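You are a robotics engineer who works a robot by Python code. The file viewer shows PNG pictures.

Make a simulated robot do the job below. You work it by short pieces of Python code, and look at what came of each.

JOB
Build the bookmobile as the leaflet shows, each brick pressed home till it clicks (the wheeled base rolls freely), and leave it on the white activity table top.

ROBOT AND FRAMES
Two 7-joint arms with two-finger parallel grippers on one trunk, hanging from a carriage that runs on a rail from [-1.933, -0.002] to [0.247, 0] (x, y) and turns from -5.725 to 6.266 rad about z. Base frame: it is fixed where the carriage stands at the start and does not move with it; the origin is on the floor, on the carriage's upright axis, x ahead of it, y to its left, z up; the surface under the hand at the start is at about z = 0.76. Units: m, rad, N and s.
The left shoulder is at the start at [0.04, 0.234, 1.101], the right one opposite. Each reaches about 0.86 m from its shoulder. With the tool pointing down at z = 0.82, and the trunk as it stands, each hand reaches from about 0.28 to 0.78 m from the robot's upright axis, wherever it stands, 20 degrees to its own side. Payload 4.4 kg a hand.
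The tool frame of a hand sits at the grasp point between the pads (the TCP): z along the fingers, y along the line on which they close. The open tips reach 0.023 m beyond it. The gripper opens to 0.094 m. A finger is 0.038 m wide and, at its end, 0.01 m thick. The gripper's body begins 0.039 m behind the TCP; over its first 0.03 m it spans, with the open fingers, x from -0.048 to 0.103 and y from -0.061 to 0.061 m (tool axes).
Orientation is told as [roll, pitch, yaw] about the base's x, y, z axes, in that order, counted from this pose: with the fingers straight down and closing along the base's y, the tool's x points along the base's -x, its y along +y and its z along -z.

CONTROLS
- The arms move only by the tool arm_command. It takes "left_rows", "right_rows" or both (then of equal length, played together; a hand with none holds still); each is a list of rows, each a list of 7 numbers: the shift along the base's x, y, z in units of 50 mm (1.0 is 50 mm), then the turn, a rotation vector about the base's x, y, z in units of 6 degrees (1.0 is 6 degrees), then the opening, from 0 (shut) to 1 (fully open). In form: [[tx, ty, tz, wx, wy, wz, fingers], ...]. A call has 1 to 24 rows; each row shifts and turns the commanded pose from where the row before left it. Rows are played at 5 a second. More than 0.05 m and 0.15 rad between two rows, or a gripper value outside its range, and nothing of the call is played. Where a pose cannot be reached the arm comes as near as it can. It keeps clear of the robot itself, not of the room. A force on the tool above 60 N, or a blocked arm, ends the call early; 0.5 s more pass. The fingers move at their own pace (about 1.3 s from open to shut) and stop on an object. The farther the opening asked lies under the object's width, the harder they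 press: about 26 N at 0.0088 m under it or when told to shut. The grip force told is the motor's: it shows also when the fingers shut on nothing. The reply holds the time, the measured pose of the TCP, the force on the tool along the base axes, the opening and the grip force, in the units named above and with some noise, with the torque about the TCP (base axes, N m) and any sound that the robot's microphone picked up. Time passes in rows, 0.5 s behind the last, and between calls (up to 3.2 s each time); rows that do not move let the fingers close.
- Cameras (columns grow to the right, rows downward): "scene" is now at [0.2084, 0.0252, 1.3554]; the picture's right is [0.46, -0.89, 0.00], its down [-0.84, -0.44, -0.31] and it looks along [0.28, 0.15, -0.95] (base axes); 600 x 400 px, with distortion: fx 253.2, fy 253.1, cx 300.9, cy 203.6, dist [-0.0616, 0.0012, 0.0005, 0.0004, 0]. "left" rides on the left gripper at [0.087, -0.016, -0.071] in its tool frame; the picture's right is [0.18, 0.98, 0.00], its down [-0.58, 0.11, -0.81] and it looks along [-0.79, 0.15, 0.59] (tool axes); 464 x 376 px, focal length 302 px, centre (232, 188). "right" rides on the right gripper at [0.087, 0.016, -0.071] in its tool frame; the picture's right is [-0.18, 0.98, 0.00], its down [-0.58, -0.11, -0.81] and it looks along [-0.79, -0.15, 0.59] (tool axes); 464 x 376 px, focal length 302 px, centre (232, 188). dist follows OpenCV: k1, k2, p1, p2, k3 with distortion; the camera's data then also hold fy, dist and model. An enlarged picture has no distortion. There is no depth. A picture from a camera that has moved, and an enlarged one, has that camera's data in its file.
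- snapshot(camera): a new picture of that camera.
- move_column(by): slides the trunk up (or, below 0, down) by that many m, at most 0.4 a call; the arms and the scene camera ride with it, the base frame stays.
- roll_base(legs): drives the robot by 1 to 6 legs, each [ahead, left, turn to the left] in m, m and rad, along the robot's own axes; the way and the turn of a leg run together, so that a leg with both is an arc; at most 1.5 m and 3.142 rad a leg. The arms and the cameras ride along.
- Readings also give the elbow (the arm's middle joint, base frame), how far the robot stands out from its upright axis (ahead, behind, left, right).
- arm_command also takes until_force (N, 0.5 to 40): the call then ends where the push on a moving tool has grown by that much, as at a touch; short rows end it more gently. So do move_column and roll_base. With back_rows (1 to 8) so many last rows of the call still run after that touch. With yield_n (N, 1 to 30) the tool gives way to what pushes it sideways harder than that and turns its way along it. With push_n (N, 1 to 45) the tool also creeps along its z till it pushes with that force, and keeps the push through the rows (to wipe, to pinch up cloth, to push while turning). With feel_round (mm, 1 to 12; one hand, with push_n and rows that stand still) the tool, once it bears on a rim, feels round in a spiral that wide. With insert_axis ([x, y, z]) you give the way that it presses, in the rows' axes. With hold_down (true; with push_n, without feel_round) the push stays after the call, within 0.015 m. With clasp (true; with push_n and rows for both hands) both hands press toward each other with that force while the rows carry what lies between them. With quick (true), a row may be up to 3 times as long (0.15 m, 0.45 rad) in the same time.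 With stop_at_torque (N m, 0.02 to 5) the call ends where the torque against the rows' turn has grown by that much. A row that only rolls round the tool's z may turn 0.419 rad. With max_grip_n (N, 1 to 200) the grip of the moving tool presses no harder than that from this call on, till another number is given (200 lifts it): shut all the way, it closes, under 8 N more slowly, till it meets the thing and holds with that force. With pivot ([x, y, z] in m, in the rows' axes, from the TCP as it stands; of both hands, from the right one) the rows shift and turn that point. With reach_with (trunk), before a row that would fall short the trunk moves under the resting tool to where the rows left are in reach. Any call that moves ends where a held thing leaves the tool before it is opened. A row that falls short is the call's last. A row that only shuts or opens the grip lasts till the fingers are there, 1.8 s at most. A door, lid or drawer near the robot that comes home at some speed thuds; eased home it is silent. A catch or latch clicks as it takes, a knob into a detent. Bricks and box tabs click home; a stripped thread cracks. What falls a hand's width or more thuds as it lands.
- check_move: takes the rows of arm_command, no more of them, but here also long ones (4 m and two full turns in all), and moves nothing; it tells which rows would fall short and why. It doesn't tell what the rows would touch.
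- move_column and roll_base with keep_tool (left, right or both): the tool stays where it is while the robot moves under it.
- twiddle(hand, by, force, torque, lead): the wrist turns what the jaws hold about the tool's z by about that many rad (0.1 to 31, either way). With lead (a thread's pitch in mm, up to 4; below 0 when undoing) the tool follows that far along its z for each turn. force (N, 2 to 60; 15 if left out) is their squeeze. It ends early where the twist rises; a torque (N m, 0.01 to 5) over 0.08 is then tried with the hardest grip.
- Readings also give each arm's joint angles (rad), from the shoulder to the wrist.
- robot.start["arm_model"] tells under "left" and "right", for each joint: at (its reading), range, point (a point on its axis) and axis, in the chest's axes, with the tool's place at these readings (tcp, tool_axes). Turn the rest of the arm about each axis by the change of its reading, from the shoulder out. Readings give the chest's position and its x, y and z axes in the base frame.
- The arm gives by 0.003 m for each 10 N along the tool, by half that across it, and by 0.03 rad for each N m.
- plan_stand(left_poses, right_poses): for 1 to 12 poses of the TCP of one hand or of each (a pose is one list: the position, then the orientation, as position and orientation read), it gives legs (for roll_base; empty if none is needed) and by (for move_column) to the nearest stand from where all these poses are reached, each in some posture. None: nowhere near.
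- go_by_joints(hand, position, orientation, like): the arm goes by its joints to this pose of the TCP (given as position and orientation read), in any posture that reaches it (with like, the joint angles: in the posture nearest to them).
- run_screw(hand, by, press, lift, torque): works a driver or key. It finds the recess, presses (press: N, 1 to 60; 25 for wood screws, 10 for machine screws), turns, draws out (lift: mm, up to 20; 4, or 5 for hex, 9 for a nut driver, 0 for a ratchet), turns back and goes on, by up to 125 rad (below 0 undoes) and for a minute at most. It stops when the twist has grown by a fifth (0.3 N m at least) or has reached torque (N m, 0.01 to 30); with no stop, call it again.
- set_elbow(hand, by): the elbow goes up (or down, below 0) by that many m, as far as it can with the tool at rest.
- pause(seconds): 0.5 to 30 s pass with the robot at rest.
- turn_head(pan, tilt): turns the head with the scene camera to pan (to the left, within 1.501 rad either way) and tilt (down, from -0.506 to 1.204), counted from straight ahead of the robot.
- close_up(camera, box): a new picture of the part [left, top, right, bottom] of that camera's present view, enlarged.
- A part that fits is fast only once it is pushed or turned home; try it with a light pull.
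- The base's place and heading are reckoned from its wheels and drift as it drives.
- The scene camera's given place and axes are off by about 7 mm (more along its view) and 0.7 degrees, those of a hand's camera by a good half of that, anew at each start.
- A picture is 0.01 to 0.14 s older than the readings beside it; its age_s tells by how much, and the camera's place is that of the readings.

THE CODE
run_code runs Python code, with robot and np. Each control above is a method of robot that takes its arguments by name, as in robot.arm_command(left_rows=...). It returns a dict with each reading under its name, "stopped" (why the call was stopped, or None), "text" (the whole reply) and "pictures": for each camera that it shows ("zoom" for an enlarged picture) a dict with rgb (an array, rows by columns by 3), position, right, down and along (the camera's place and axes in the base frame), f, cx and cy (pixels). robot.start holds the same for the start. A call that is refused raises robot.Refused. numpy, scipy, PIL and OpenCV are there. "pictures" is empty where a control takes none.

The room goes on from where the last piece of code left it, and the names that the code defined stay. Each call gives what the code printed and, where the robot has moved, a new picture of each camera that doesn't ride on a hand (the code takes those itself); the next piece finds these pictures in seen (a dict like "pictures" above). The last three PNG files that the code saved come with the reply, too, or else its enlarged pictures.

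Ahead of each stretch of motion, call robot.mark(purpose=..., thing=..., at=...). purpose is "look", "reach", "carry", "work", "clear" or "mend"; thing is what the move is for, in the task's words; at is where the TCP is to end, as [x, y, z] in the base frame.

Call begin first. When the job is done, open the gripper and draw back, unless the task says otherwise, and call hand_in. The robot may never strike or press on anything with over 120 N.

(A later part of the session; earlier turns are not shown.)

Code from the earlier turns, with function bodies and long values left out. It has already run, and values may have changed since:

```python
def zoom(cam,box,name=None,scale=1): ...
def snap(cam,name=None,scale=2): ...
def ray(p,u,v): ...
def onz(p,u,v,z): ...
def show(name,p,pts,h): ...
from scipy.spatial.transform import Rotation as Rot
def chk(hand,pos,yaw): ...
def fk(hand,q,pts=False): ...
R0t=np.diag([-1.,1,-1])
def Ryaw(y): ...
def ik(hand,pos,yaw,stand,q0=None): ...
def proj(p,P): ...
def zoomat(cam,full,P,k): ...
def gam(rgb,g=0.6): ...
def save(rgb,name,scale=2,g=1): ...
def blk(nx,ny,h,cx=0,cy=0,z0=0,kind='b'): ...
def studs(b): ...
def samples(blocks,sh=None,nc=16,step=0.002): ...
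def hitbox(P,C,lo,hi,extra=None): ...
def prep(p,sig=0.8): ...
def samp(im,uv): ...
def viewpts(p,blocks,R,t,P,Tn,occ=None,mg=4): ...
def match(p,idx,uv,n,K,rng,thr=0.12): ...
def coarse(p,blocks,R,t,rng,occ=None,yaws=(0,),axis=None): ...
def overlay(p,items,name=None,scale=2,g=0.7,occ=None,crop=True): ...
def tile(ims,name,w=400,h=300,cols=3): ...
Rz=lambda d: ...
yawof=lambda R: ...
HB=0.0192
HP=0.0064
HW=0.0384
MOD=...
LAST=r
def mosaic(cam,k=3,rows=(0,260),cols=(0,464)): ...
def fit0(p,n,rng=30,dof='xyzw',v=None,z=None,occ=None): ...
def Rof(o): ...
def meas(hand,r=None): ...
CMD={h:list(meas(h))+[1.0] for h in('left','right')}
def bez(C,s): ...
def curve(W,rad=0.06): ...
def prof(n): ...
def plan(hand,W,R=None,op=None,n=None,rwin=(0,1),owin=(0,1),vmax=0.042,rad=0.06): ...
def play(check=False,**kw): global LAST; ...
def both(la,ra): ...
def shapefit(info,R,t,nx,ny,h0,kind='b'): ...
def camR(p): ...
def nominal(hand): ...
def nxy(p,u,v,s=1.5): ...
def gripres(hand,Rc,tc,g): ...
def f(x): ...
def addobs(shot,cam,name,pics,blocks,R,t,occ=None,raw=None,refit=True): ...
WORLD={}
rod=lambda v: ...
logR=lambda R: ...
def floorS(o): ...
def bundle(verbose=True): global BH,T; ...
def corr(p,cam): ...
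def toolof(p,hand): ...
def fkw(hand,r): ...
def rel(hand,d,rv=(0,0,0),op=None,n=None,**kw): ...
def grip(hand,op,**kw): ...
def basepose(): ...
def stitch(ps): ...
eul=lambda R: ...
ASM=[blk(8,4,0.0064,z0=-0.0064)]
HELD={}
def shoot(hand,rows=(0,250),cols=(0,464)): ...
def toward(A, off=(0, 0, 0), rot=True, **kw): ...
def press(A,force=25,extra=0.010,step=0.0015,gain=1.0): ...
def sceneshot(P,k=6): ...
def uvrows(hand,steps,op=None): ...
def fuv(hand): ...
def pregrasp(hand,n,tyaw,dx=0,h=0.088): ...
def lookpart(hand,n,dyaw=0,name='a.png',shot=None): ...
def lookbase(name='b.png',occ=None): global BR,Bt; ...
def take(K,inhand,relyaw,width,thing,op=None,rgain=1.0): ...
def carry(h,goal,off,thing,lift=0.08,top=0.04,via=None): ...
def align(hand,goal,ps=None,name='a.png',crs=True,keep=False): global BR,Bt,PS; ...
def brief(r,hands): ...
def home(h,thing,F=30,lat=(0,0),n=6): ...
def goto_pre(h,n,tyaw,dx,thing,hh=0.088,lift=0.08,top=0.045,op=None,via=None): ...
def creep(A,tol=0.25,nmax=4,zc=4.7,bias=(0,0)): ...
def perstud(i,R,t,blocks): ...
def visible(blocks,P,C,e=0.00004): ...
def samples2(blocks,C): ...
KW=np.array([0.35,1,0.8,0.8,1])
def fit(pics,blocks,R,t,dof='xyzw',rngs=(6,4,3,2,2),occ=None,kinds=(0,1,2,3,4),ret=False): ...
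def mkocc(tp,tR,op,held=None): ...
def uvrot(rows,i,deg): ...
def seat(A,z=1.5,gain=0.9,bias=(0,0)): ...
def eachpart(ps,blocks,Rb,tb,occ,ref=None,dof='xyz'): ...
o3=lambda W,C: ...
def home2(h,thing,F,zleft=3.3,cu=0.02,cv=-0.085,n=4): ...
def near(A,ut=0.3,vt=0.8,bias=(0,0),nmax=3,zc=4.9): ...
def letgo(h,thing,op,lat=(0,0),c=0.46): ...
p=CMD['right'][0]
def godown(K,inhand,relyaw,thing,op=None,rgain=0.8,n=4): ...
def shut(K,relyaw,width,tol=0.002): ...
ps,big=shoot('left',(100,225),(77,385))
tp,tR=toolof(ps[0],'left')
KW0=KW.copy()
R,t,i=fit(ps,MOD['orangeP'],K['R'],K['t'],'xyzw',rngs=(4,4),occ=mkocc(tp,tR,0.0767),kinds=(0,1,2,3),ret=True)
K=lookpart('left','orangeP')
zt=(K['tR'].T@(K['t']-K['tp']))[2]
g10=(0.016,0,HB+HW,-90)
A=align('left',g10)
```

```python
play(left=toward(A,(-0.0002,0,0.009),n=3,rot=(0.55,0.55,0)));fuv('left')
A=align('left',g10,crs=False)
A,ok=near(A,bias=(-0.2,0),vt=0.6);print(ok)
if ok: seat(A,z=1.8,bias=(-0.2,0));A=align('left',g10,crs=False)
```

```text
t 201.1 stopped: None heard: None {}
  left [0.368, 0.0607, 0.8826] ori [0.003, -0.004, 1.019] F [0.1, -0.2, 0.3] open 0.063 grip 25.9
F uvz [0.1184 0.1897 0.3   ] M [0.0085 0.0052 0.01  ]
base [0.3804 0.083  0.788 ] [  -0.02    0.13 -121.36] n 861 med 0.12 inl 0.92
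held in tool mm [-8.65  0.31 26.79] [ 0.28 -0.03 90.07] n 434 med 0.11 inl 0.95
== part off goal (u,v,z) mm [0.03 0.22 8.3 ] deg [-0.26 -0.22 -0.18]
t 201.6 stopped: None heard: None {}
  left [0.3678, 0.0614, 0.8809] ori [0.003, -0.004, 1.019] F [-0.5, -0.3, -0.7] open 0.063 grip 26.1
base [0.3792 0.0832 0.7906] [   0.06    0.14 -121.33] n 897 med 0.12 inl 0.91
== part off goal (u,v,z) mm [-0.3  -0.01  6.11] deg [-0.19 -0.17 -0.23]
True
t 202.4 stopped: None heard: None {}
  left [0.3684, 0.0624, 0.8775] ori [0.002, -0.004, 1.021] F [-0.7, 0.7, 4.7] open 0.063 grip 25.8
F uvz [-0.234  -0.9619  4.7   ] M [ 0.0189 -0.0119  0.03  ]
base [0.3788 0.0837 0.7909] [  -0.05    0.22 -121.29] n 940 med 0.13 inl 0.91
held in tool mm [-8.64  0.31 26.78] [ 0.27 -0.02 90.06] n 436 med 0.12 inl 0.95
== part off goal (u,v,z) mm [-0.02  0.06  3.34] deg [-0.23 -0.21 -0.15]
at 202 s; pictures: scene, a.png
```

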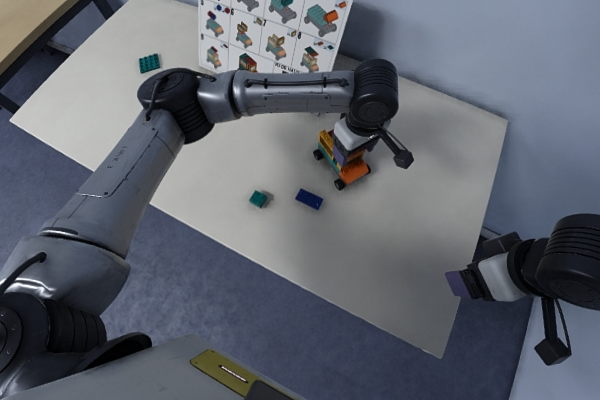

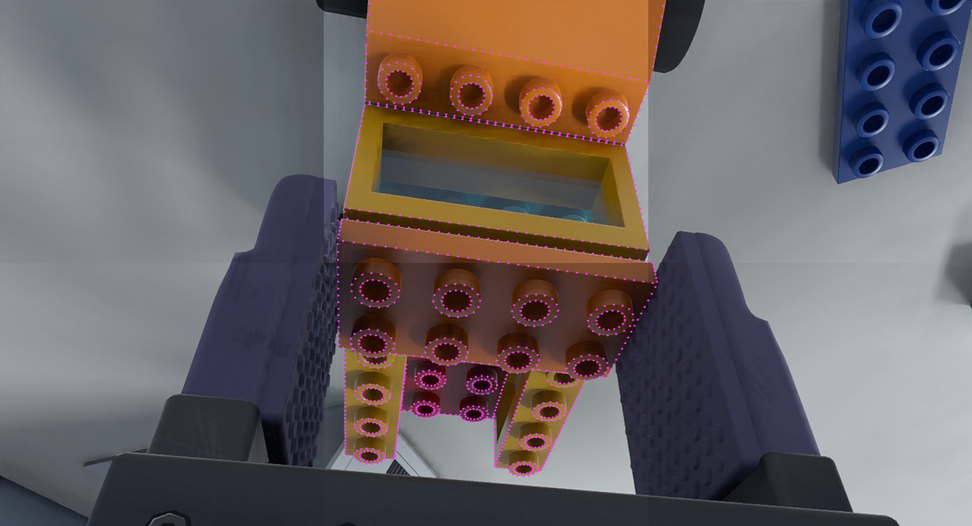

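```python
r=home2('left','orange roof plate',16,cv=-0.075)
A=align('left',g10)
```

```text
t 203.7 stopped: None heard: click {}
  left [0.3681, 0.062, 0.8751] ori [-0.001, -0.005, 1.022] F [-1.8, 2.3, 13.8] open 0.063 grip 26.5
F uvz [-1.0308 -2.7327 13.8   ] M [-0.0364  0.0598  0.02  ]
base [0.3795 0.0838 0.7899] [  -0.14    0.2  -121.21] n 946 med 0.12 inl 0.91
held in tool mm [-8.64  0.32 26.78] [ 0.25 -0.06 90.08] n 437 med 0.12 inl 0.94
== part off goal (u,v,z) mm [-0.    0.06  0.  ] deg [ 0.02 -0.16 -0.1 ]
at 204 s; pictures: scene, a.png
```

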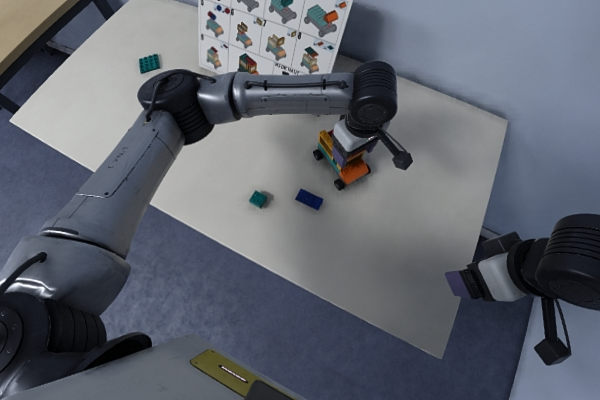

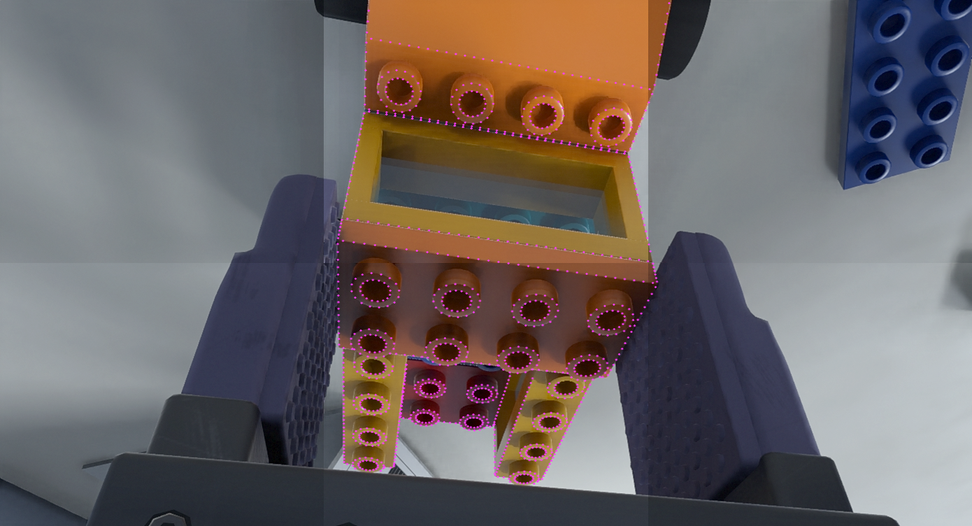

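```python
ASM.append(blk(2,4,HP,0.016,0,HB+HW))
letgo('left','orange roof plate',0.88,lat=(0,0.2))
la=goto_pre('left','tealP',WORLD['tealP'][2]+90,0,'teal 4x4 roof plate',hh=0.075,lift=0.055,top=0.04)
DX=0.178
la['W']=[la['W'][0],la['W'][-1]-[DX,0,0]]
play(check=True,left=plan('left',**la))
lookbase()
x0=np.array(LAST['chest position'])
r=robot.roll_base(legs=[[DX,0,0]]);LAST=r;print(r['stopped'],r['robot x, y, heading'],r['chest position'],r['left_position'],r['left_orientation'],r.get('heard'))
for h in CMD: CMD[h][0],CMD[h][1]=meas(h)
S3=snap('scene');L=snap('left','a.png')
```

```text
t 204.4 stopped: None heard: None {}
  left [0.3682, 0.0622, 0.8751] ori [-0.001, -0.005, 1.022] F [-0.4, 0.2, 0.0] open 0.063 grip 25.9
F uvz [ 0.0362 -0.4457  0.    ] M [-0.007   0.0308  0.01  ]
t 205.5 stopped: None heard: None {}
  left [0.3681, 0.0622, 0.8752] ori [-0.001, -0.005, 1.022] F [-0.01, 0.02, 0.05] open 0.083 grip 0.0
t 210.4 stopped: None heard: None {}
  left [0.2582, 0.7821, 0.8301] ori [-0.001, -0.004, 0.819] F [-0.3, -0.1, 0.3] open 0.083 grip 0.0
base by scene [0.3837 0.0819 0.79  ] [   0.      0.   -121.37] {'n': 2182, 'med': 0.07114740939084316, 'inl': 0.9381301558203483}
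None [0.0272, 0.0004, 0.012] [0.026, -0.0002, 1.0999] [0.4368, 0.785, 0.8299] [0.004, -0.005, 0.822] None
at 213 s; pictures: scene, b.png, a.png
```

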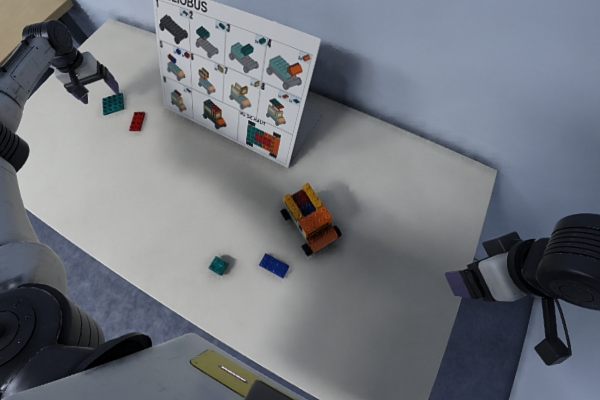

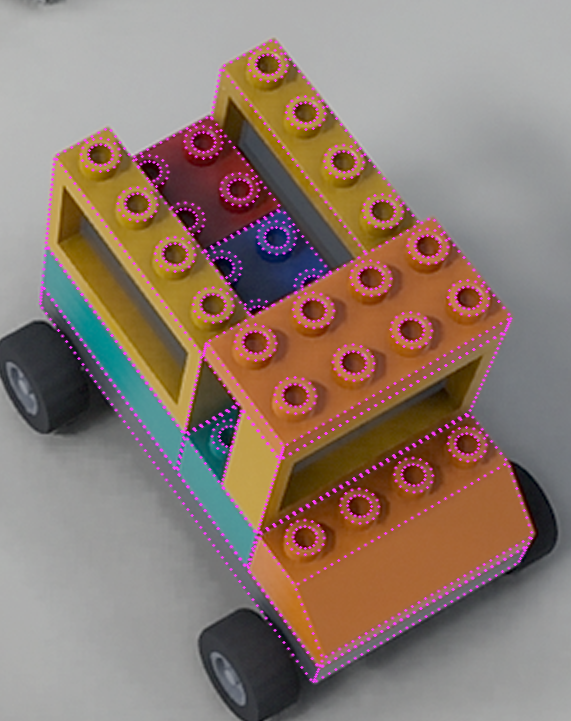

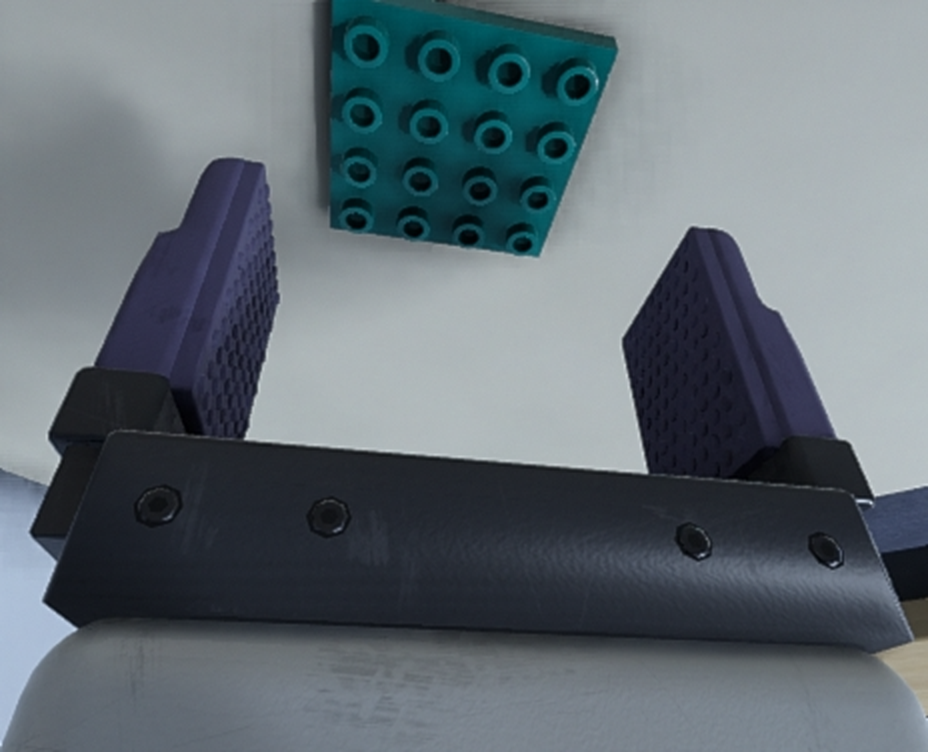

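```python
lookbase();K=lookpart('left','tealP',name='c.png')
assert np.abs((K['tR'].T@(K['t']-K['tp']))[:2]).max()<0.008
godown(K,(0,0.35,26.2),-90,'teal 4x4 roof plate',op=0.83)
K=lookpart('left','tealP');print(LAST['left_joint angles'])
```

```text
base by scene [0.3829 0.0818 0.79  ] [   0.      0.   -121.31] {'n': 2218, 'med': 0.08397413681754012, 'inl': 0.9666366095581606}
tealP [0.4389 0.783  0.7572] [  0.     0.   -43.24] {'n': 744, 'med': 0.10449597139931652, 'inl': 0.9018817204301075} in tool mm [-0.51 -3.37 71.86] tool [ 0.14 -0.29 47.07]
t 214.2 stopped: None heard: None {}
  left [0.4421, 0.7821, 0.7829] ori [0.002, -0.006, 0.822] F [-1.1, -0.6, -0.3] open 0.0768 grip 0.1
tealP [0.4394 0.7827 0.758 ] [  0.     0.   -43.27] {'n': 764, 'med': 0.1314906017274643, 'inl': 0.925392670157068} in tool mm [ 0.11  0.95 25.1 ] tool [ 0.16 -0.34 47.15]
[1.021, 1.218, -1.234, 0.672, 1.599, -1.309, 0.227]
at 214 s; pictures: scene, b.png, c.png, a.png
```

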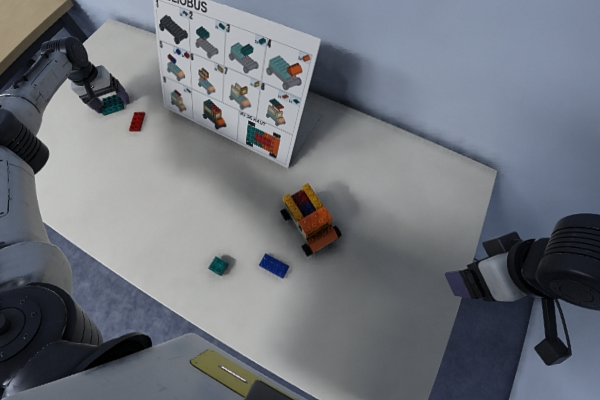

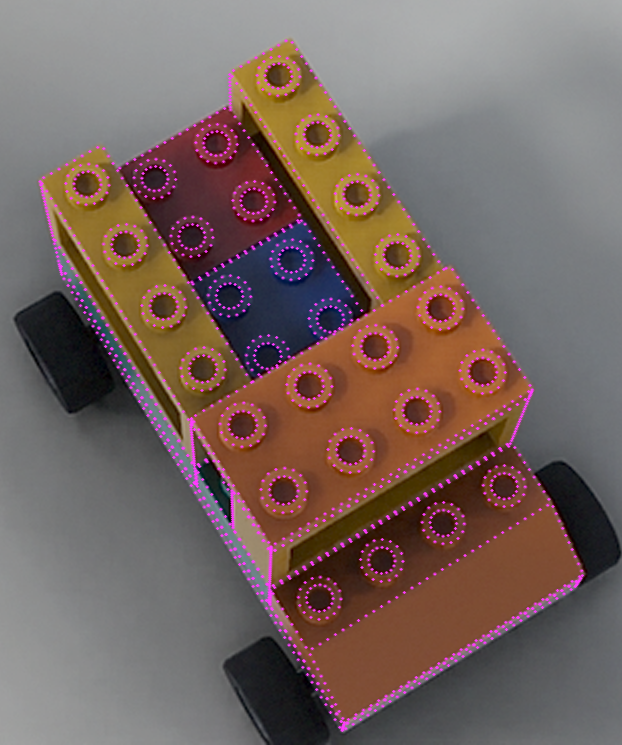

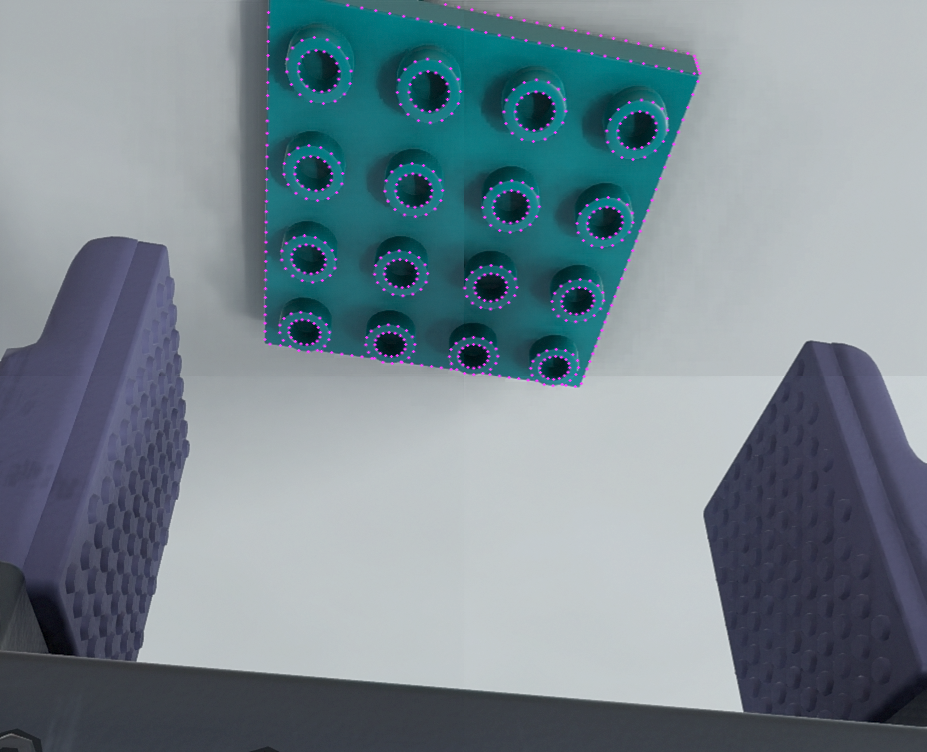

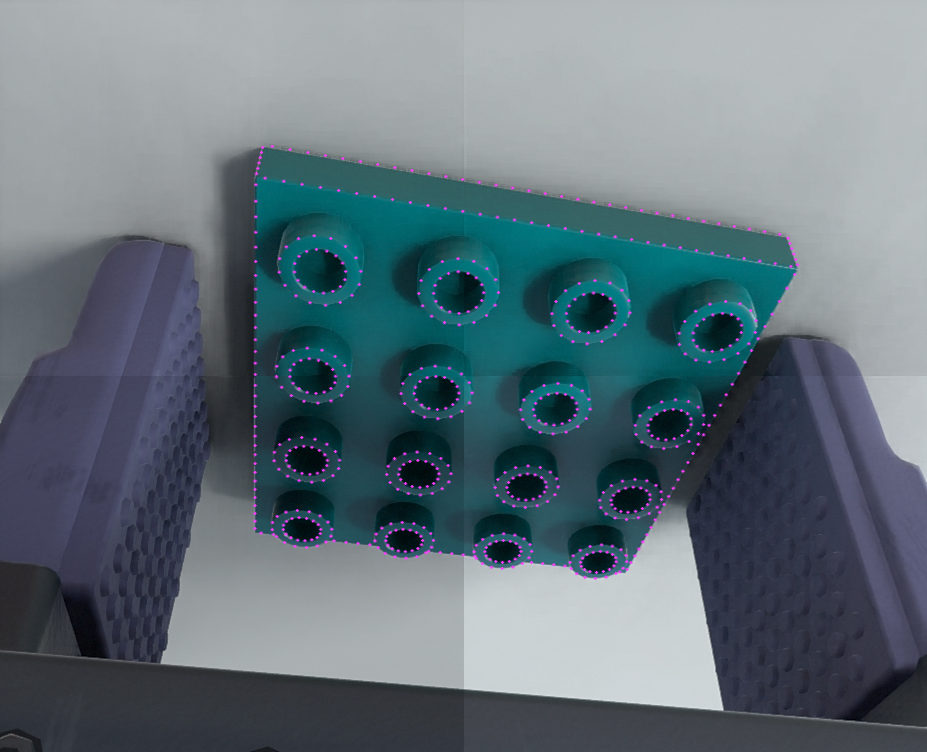

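```python
play(left=rel('left',K['tR'][:,1]*0.0005+[0,0,0.0008],n=1))
K=lookpart('left','tealP')
zt=(K['tR'].T@(K['t']-K['tp']))[2];assert 0.0248<zt<0.0275
shut(K,-90,0.064)
g11=(-0.032,0,HB+HW,90)
play(check=True,left=plan('left',**carry('left',g11,(-2,0,20),'teal 4x4 roof plate',lift=0.07,top=0.025,via=[np.array([0.40,0.60,0.90])])))
print(LAST['left_joint angles'],LAST['left_elbow'])
A=align('left',g11)
```

```text
t 214.8 stopped: None heard: None {}
  left [0.4402, 0.7828, 0.7866] ori [0.002, -0.006, 0.822] F [-0.1, -0.3, 0.1] open 0.0768 grip 0.1
tealP [0.4391 0.7821 0.7585] [  0.     0.   -43.26] {'n': 766, 'med': 0.12708902344273398, 'inl': 0.922976501305483} in tool mm [ 0.23 -0.13 27.  ] tool [ 0.03 -0.33 47.08]
t 216.2 stopped: None heard: None {}
  left [0.4399, 0.7815, 0.7844] ori [0.001, -0.004, 0.817] F [-0.2, -0.18, 0.15] open 0.0628 grip 26.2
t 221.0 stopped: None heard: None {}
  left [0.4008, 0.1119, 0.8953] ori [-0.004, 0.005, 1.028] F [-0.2, 0.0, -0.3] open 0.0628 grip 25.6
[1.276, 0.634, -1.384, 2.253, 1.389, -1.717, 2.597] [0.3705, 0.4383, 1.0139]
base [0.3812 0.0828 0.7909] [   0.15    0.1  -121.35] n 325 med 0.15 inl 0.86
held in tool mm [ 0.06  0.31 27.27] [ -0.28  -0.08 -89.99] n 764 med 0.13 inl 0.92
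== part off goal (u,v,z) mm [-2.61  0.75 20.28] deg [ 0.34 -0.65  0.27]
at 221 s; pictures: scene, a.png
```

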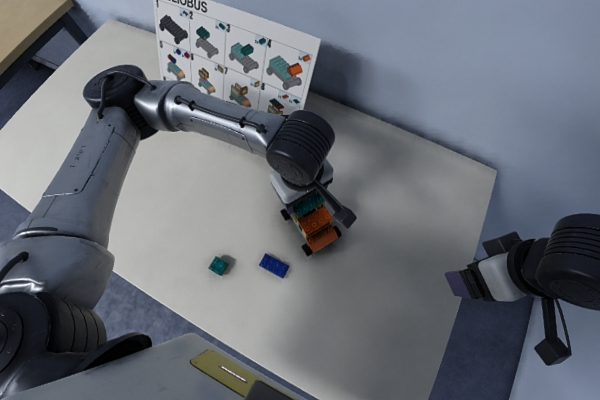

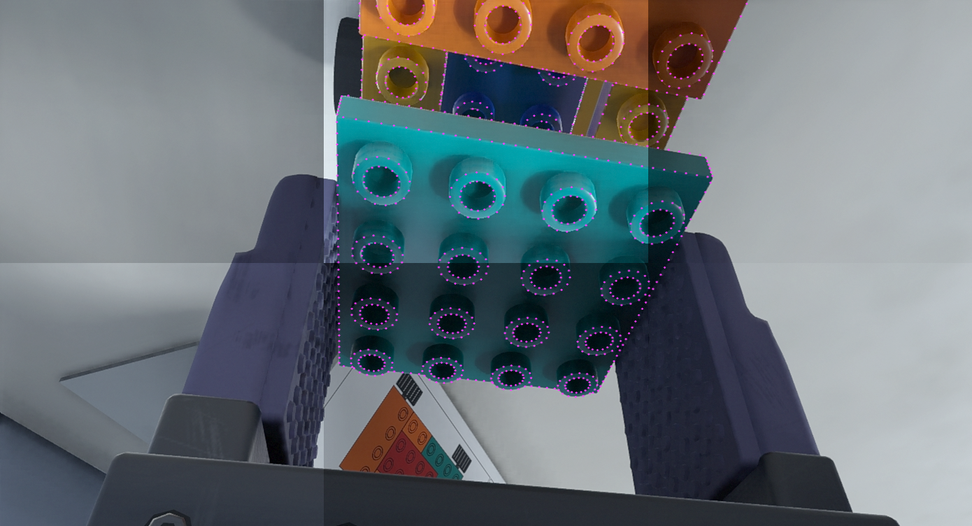

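```python
play(left=toward(A,(-0.0012,0,0.009),n=3,rot=(0.55,0.55,0.7)));fuv('left')
A=align('left',g11,crs=False)
play(left=toward(A,(-0.0006,0,0.0056),n=1,rot=0));fuv('left')
A=align('left',g11,crs=False)
```

```text
t 221.9 stopped: None heard: None {}
  left [0.4005, 0.1105, 0.885] ori [0.003, 0.0, 1.021] F [0.5, 0.5, -0.4] open 0.0628 grip 25.9
F uvz [-0.6871  0.1669 -0.4   ] M [ 0.0019 -0.0223  0.    ]
base [0.3821 0.0835 0.7891] [   0.02    0.07 -121.47] n 258 med 0.18 inl 0.86
held in tool mm [ 0.01  0.31 27.32] [ -0.26  -0.05 -90.  ] n 765 med 0.12 inl 0.92
== part off goal (u,v,z) mm [-2.36  1.04 10.37] deg [-0.16 -0.33 -0.11]
t 222.5 stopped: None heard: None {}
  left [0.3978, 0.1102, 0.8787] ori [0.002, 0.0, 1.021] F [0.4, 0.2, 0.0] open 0.0628 grip 26.1
F uvz [-0.3794  0.2368  0.    ] M [ 0.0171  0.0104 -0.01  ]
base [0.3806 0.0838 0.789 ] [   0.57    0.14 -121.58] n 244 med 0.14 inl 0.84
held in tool mm [ 0.06  0.31 27.28] [ -0.27  -0.06 -89.99] n 765 med 0.12 inl 0.93
== part off goal (u,v,z) mm [-0.8  -0.33  4.83] deg [-0.56 -0.47  0.05]
at 223 s; pictures: scene, a.png
```

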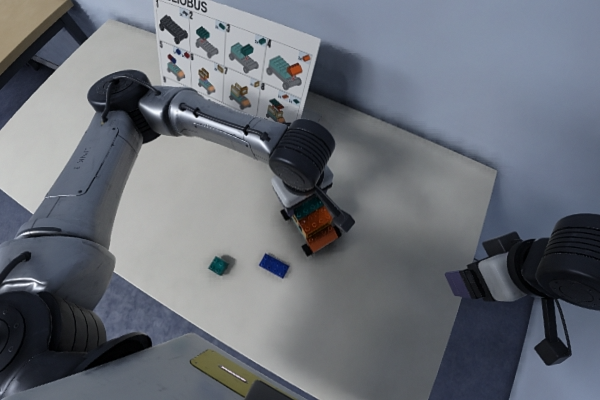

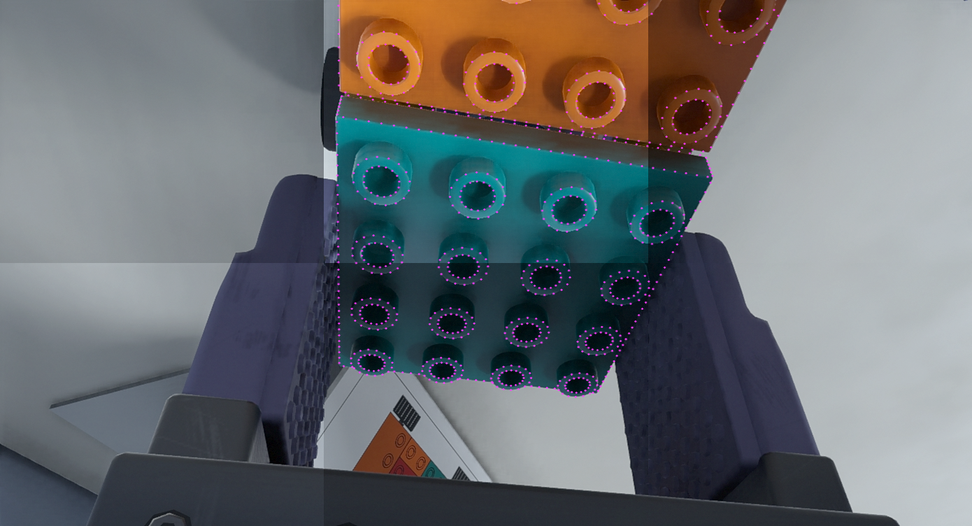

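```python
def relevel(A):
    h=A['hand'];tp,tR=toolof(PS[0][0],h);o2=mkocc(tp,tR,LAST[h+'_opening'],(MOD[HELD[h][0]],A['R'],A['t']))
    c=np.array([0.008,0,0.066]);R0_=Rz(yawof(A['Rb']));t0=A['tb']+A['Rb']@c-R0_@c
    Rb,tb,i=fit(PS[0],ASM,R0_,t0,'xyzw',rngs=(4,3,2,2),occ=o2)
    e=Rb.T@(A['t']-tb)-A['goal'][:3];E=Rb.T@A['R']@Rz(A['goal'][3]).T;print('== with level base',np.round(e*1e3,2),eul(E),round(yawof(Rb),2))
    return dict(A,Rb=Rb,tb=tb,e=e,E=E)
A2=relevel(A);A['e']=(A['e']+A2['e'])/2
seat(A,z=1.8,gain=1.0,bias=(0.1,0));A=align('left',g11,crs=False);A2=relevel(A)
```

```text
== with level base [-0.75 -0.07  5.04] [ 0.01 -0.34 -0.25] -121.29
t 223.2 stopped: None heard: None {}
  left [0.3982, 0.109, 0.8799] ori [0.003, 0.0, 1.021] F [0.7, -0.6, 3.7] open 0.0628 grip 26.2
F uvz [0.1446 0.9106 3.7   ] M [-0.0969  0.0813  0.02  ]
base [0.3808 0.0817 0.7902] [   0.17   -0.16 -121.42] n 232 med 0.17 inl 0.83
held in tool mm [ 0.06  0.3  27.27] [ -0.27  -0.06 -89.98] n 735 med 0.13 inl 0.93
== part off goal (u,v,z) mm [-0.16  0.78  4.12] deg [-0.18  0.04 -0.21]
== with level base [-0.1   0.87  4.08] [-0.01 -0.13 -0.28] -121.35
at 223 s; pictures: scene, a.png
```

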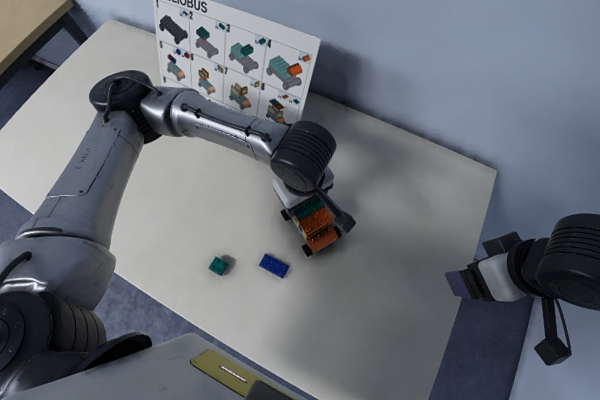

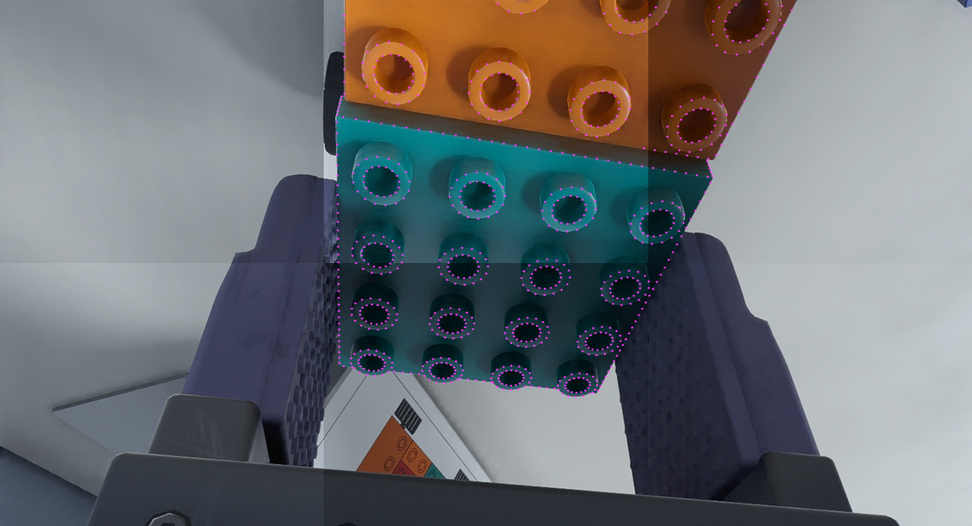

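```python
play(left=uvrot(uvrows('left',[(0,-0.4,0.3),(0,-0.35,0),(0,-0.3,0),(0,-0.3,0)]),0,(0,0,0.2)));fuv('left')
A=align('left',g11,crs=False);A2=relevel(A)
```

```text
t 224.2 stopped: None heard: None {}
  left [0.3982, 0.109, 0.8798] ori [0.004, -0.005, 1.027] F [1.7, -0.6, 4.3] open 0.0628 grip 25.6
F uvz [-0.3741  1.7635  4.3   ] M [-0.1261  0.1105 -0.01  ]
base [0.3796 0.0834 0.7904] [   0.31    0.15 -121.47] n 248 med 0.13 inl 0.86
held in tool mm [ 0.13  0.28 27.21] [ -0.32  -0.05 -89.97] n 732 med 0.13 inl 0.93
== part off goal (u,v,z) mm [-0.22  0.68  3.77] deg [-0.53 -0.19  0.34]
== with level base [-0.21  0.85  3.95] [-0.22 -0.04  0.16] -121.29
at 224 s; pictures: scene, a.png
```

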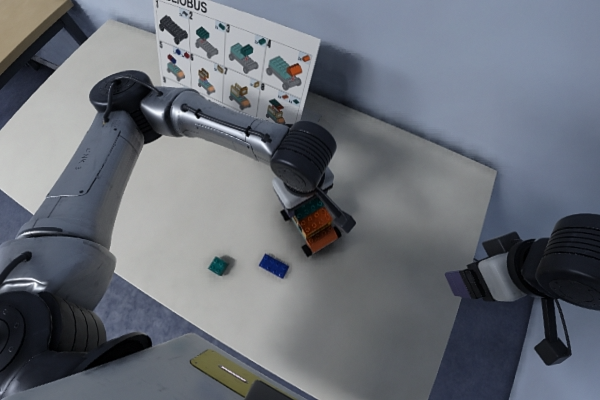

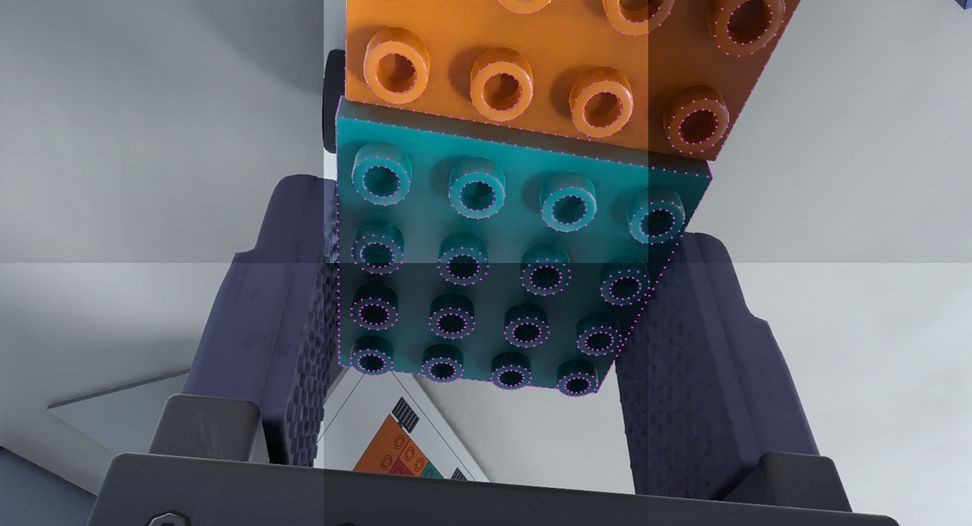

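```python
play(left=uvrows('left',[(0,-0.2,0.6),(0,-0.2,0.5),(0,-0.2,0)]));fuv('left')
A=align('left',g11,crs=False);A2=relevel(A)
```

```text
t 225.0 stopped: None heard: None {}
  left [0.3967, 0.1094, 0.8796] ori [0.002, -0.002, 1.031] F [0.8, 0.0, 0.1] open 0.0628 grip 25.6
F uvz [-0.4177  0.6823  0.1   ] M [ 0.0171  0.0104 -0.02  ]
base [0.3795 0.0818 0.7904] [   0.18   -0.12 -121.  ] n 228 med 0.16 inl 0.82
held in tool mm [ 0.15  0.29 27.19] [ -0.33  -0.04 -89.97] n 731 med 0.14 inl 0.92
== part off goal (u,v,z) mm [-0.14 -0.05  3.61] deg [-0.35 -0.07 -0.05]
== with level base [-0.06  0.06  3.64] [-0.16 -0.19 -0.13] -120.92
at 225 s; pictures: scene, a.png
```

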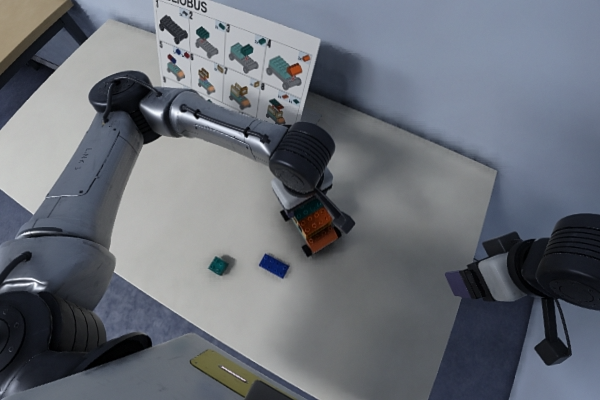

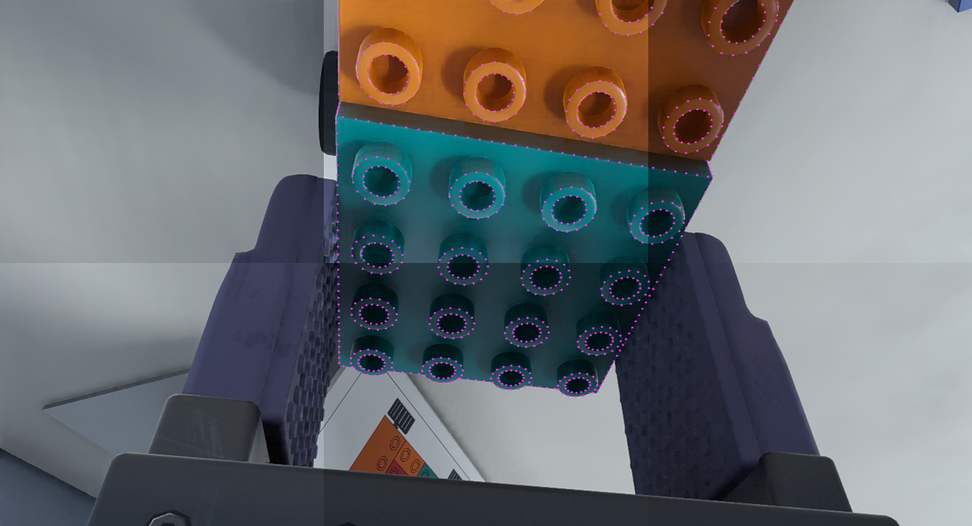

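```python
r=home('left','teal 4x4 roof plate',22,(0,-0.5),n=7)
A=align('left',g11);A2=relevel(A);print(LAST['left_contact_force'])
```

```text
t 226.7 stopped: None heard: click {}
  left [0.3978, 0.1094, 0.8756] ori [0.002, -0.003, 1.031] F [-2.06, 1.44, 18.88] open 0.0628 grip 26.1
F uvz [-0.1735 -2.5074 18.88  ] M [-0.1338  0.0479  0.05  ]
base [0.3812 0.0836 0.7902] [   0.44    0.09 -121.26] n 279 med 0.16 inl 0.86
held in tool mm [ 0.12  0.3  27.2 ] [ -0.3   -0.08 -89.97] n 721 med 0.13 inl 0.93
== part off goal (u,v,z) mm [-0.17 -0.23 -0.31] deg [-0.4  -0.17  0.15]
== with level base [-0.11  0.07 -0.06] [ 0.05 -0.08 -0.08] -121.02
[-2.8, 1.2, 23.7]
at 227 s; pictures: scene, a.png
```

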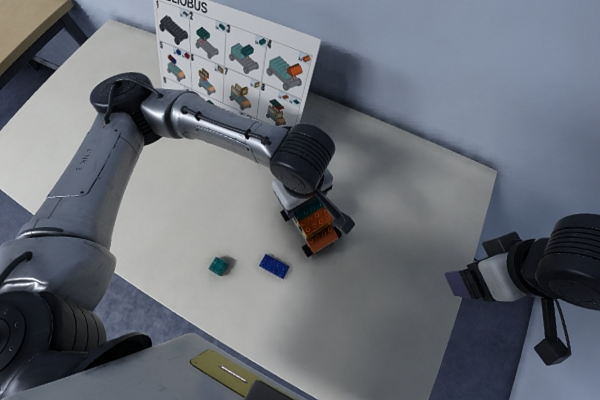

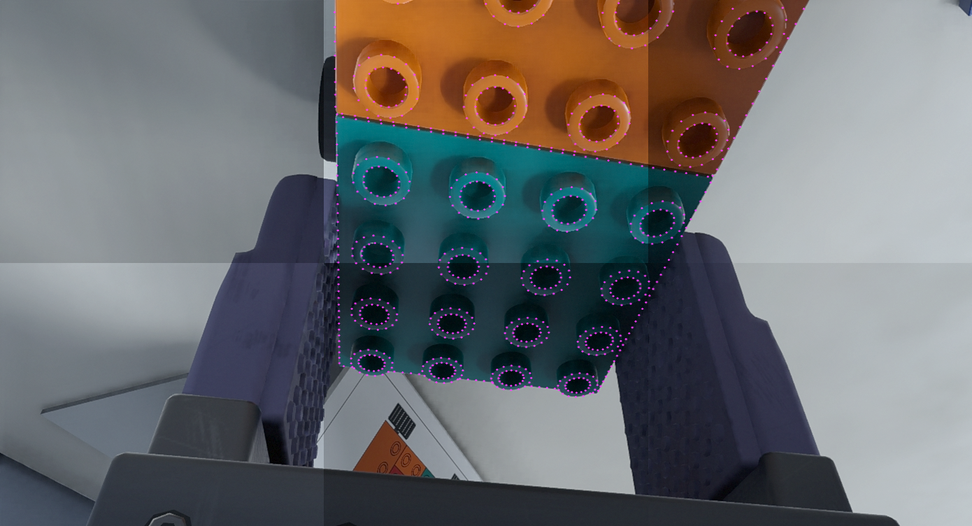

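```python
ASM.append(blk(4,4,HP,-0.032,0,HB+HW));BR,Bt=A2['Rb'],A2['tb']
robot.mark(purpose='clear',thing='teal 4x4 roof plate',at=[0.398,0.109,0.93])
F0_=LAST['left_contact_force'][2]
r=play(left=uvrows('left',[(0,0.1,3.4)]*2));fuv('left')
F1_=r['left_contact_force'][2];CZ=6.8/(F0_-F1_);print(CZ)
if F1_>3.5: play(left=uvrows('left',[(0,0,min(3,CZ*(F1_-0.5)))]))
grip('left',0.86);CMD['left'][0],CMD['left'][1]=meas('left')
play(check=True,left=plan('left',**goto_pre('left','redP',WORLD['redP'][2]-90,0,'red top plate',hh=0.075,lift=0.05,top=0.05,via=[np.array([0.39,0.52,0.91])])))
lookbase();K=lookpart('left','redP')
```

```text
t 227.4 stopped: None heard: None {}
  left [0.398, 0.1097, 0.8756] ori [0.0, -0.003, 1.031] F [0.8, -0.9, 7.9] open 0.0628 grip 26.4
F uvz [0.3589 1.1494 7.9   ] M [ 0.0222  0.06   -0.01  ]
0.43037974683544306
t 228.0 stopped: None heard: None {}
  left [0.3974, 0.1089, 0.8757] ori [-0.002, -0.004, 1.029] F [0.4, -0.2, -1.0] open 0.0628 grip 25.5
t 229.1 stopped: None heard: None {}
  left [0.3962, 0.1101, 0.8745] ori [0.0, -0.004, 1.029] F [-0.04, -0.28, 0.14] open 0.0809 grip 0.0
t 234.0 stopped: None heard: None {}
  left [0.4213, 0.6673, 0.8334] ori [0.001, 0.004, -1.115] F [-0.2, 0.2, -0.3] open 0.0809 grip 0.0
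base by scene [0.3821 0.0818 0.79  ] [   0.      0.   -120.99] {'n': 2180, 'med': 0.08166809399266878, 'inl': 0.9770642201834863}
redP [0.4244 0.6622 0.757 ] [ 0.    0.   26.34] {'n': 452, 'med': 0.10221658678661324, 'inl': 0.922566371681416} in tool mm [-3.19 -0.22 75.24] tool [  0.05   0.1  -63.85]
at 234 s; pictures: scene, b.png, a.png
```

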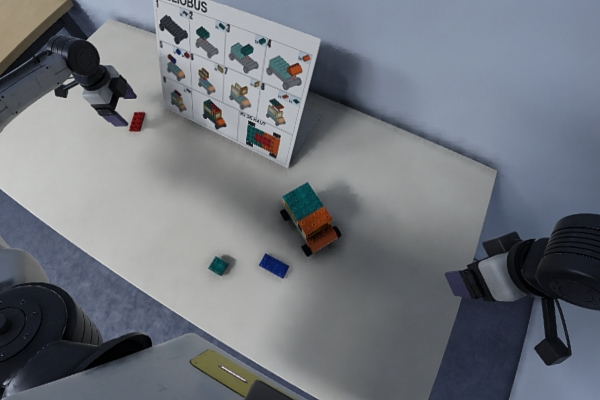

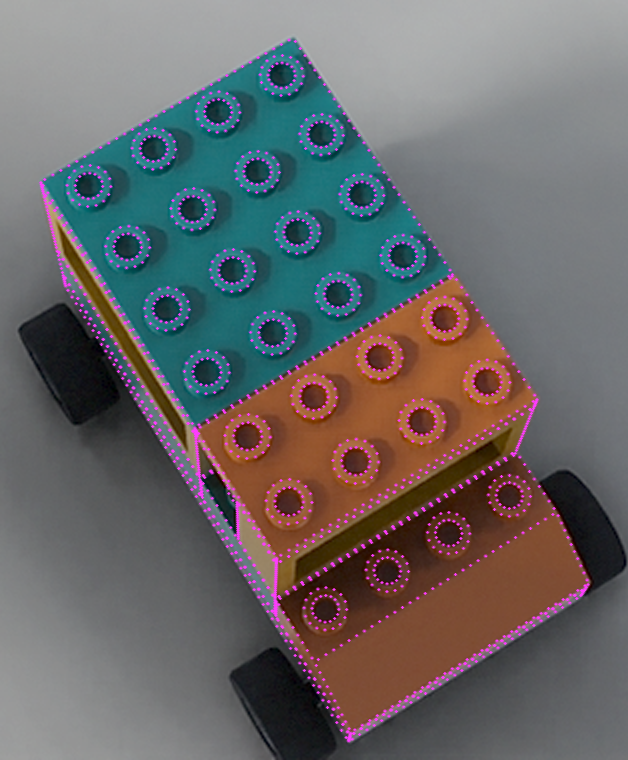

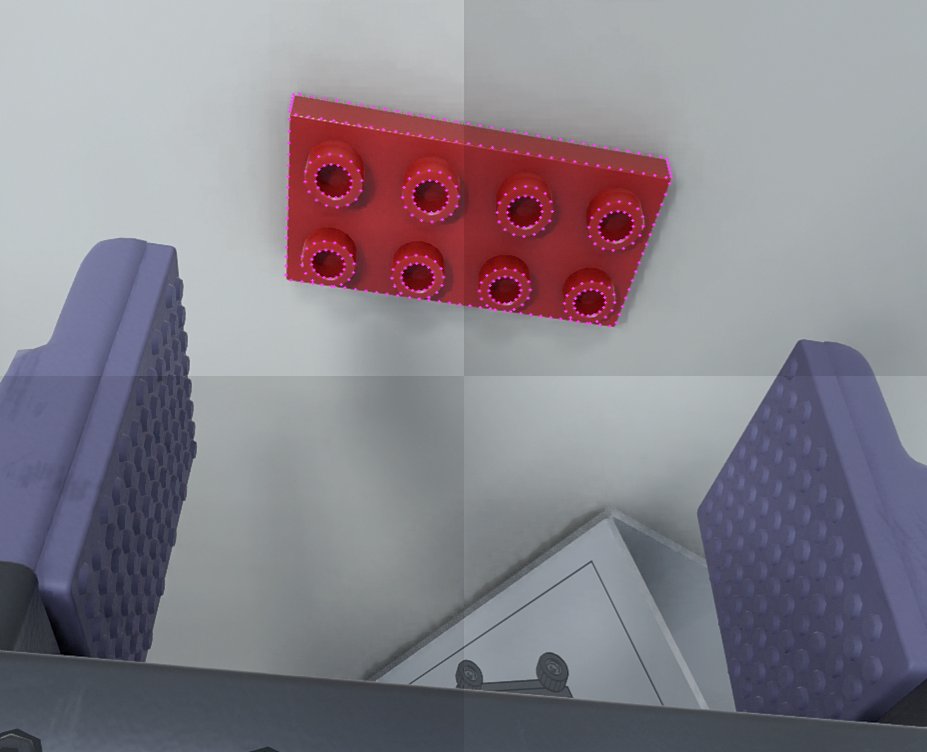

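```python
godown(K,(0,0.35,32.4),90,'red top plate',op=0.78)
K=lookpart('left','redP')
```

```text
t 235.1 stopped: None heard: None {}
  left [0.4236, 0.6629, 0.7899] ori [0.001, 0.004, -1.113] F [-0.7, -0.2, 0.8] open 0.0748 grip 0.1
redP [0.4225 0.6626 0.7576] [ 0.    0.   26.49] {'n': 415, 'med': 0.12337177281740137, 'inl': 0.9421686746987952} in tool mm [-0.3   0.14 32.36] tool [ -0.03   0.18 -63.73]
at 235 s; pictures: scene, a.png
```

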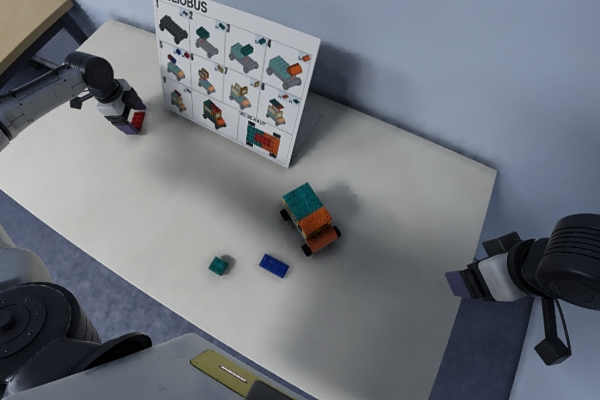

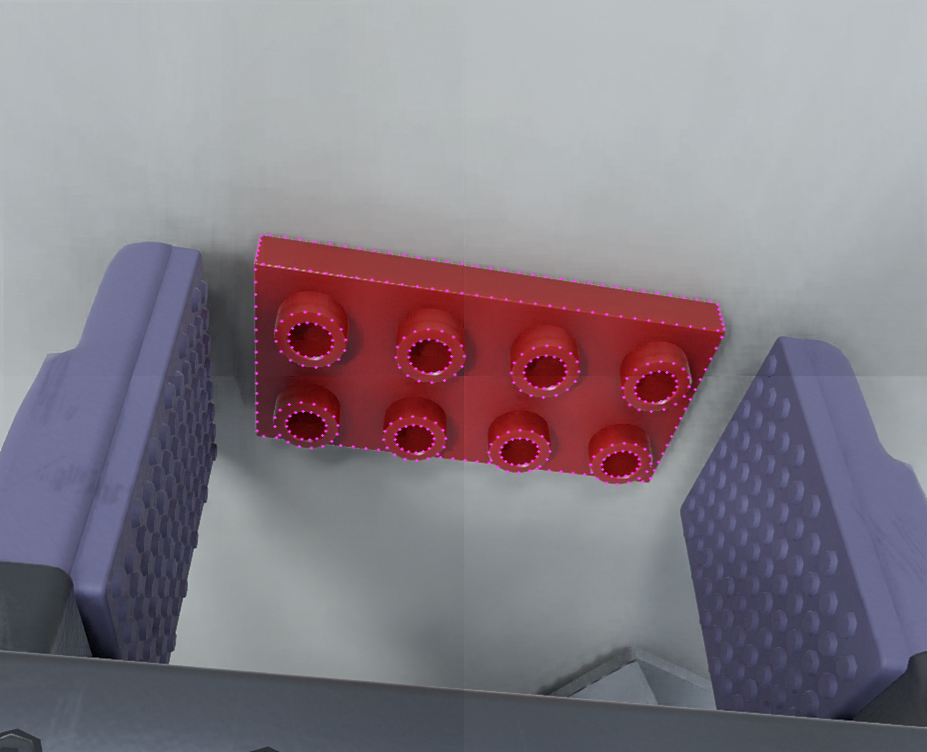

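```python
r=play(left=[[0,0,-0.0005/0.05,0,0,0,0.78],[0,0,0,0,0,0,0]])
K=lookpart('left','redP')
```

```text
t 236.7 stopped: None heard: None {}
  left [0.4239, 0.6624, 0.7901] ori [0.001, 0.004, -1.115] F [-0.3, -0.5, -0.7] open 0.0567 grip 25.0
redP [0.4228 0.6626 0.758 ] [ 0.    0.   26.52] {'n': 377, 'med': 0.15409084270684825, 'inl': 0.9230769230769231} in tool mm [ 0.02  0.3  32.19] tool [ -0.02   0.17 -63.76]
at 237 s; pictures: scene, a.png
```

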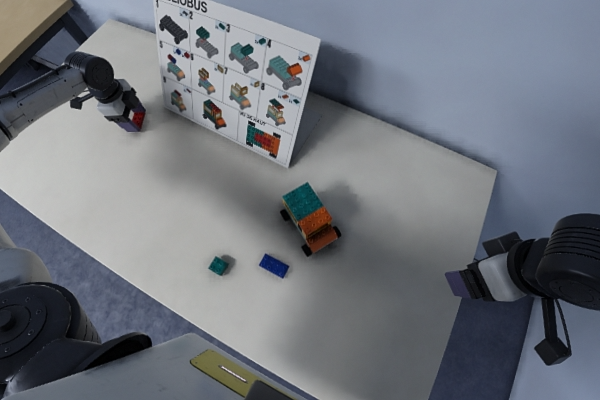

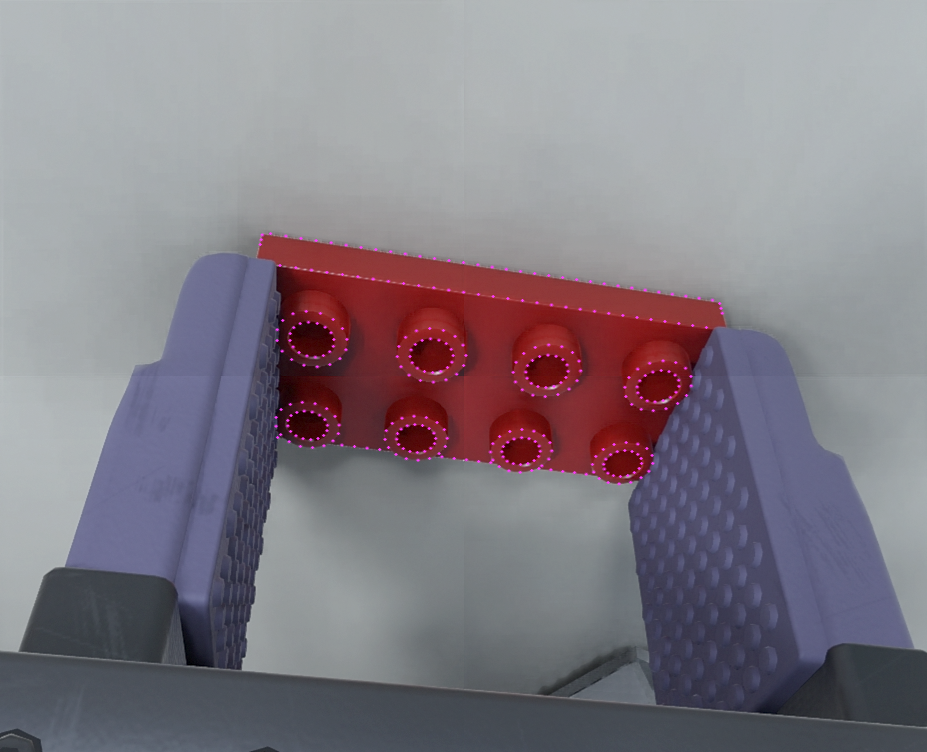

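```python
HELD['left']=('redP',R0t@Rz(90),K['tR'].T@(K['t']-K['tp']));CMD['left'][0],CMD['left'][1]=meas('left')
g12=(0,0,HB+HW+HP,180)
play(check=True,left=plan('left',**carry('left',g12,(0,0,20),'red top plate',lift=0.06,top=0.022,via=[np.array([0.385,0.50,0.91])])))
A=align('left',g12)
```

```text
t 241.1 stopped: None heard: None {}
  left [0.384, 0.082, 0.9064] ori [0.002, -0.004, -0.54] F [0.0, 0.3, 0.7] open 0.0567 grip 25.7
base [0.3812 0.0812 0.7913] [  -0.      0.01 -121.08] n 835 med 0.14 inl 0.92
held in tool mm [ 0.09  0.31 32.05] [ 0.06  0.01 90.3 ] n 384 med 0.13 inl 0.92
== part off goal (u,v,z) mm [-1.79  2.32 20.04] deg [0.14 0.18 0.43]
at 241 s; pictures: scene, a.png
```

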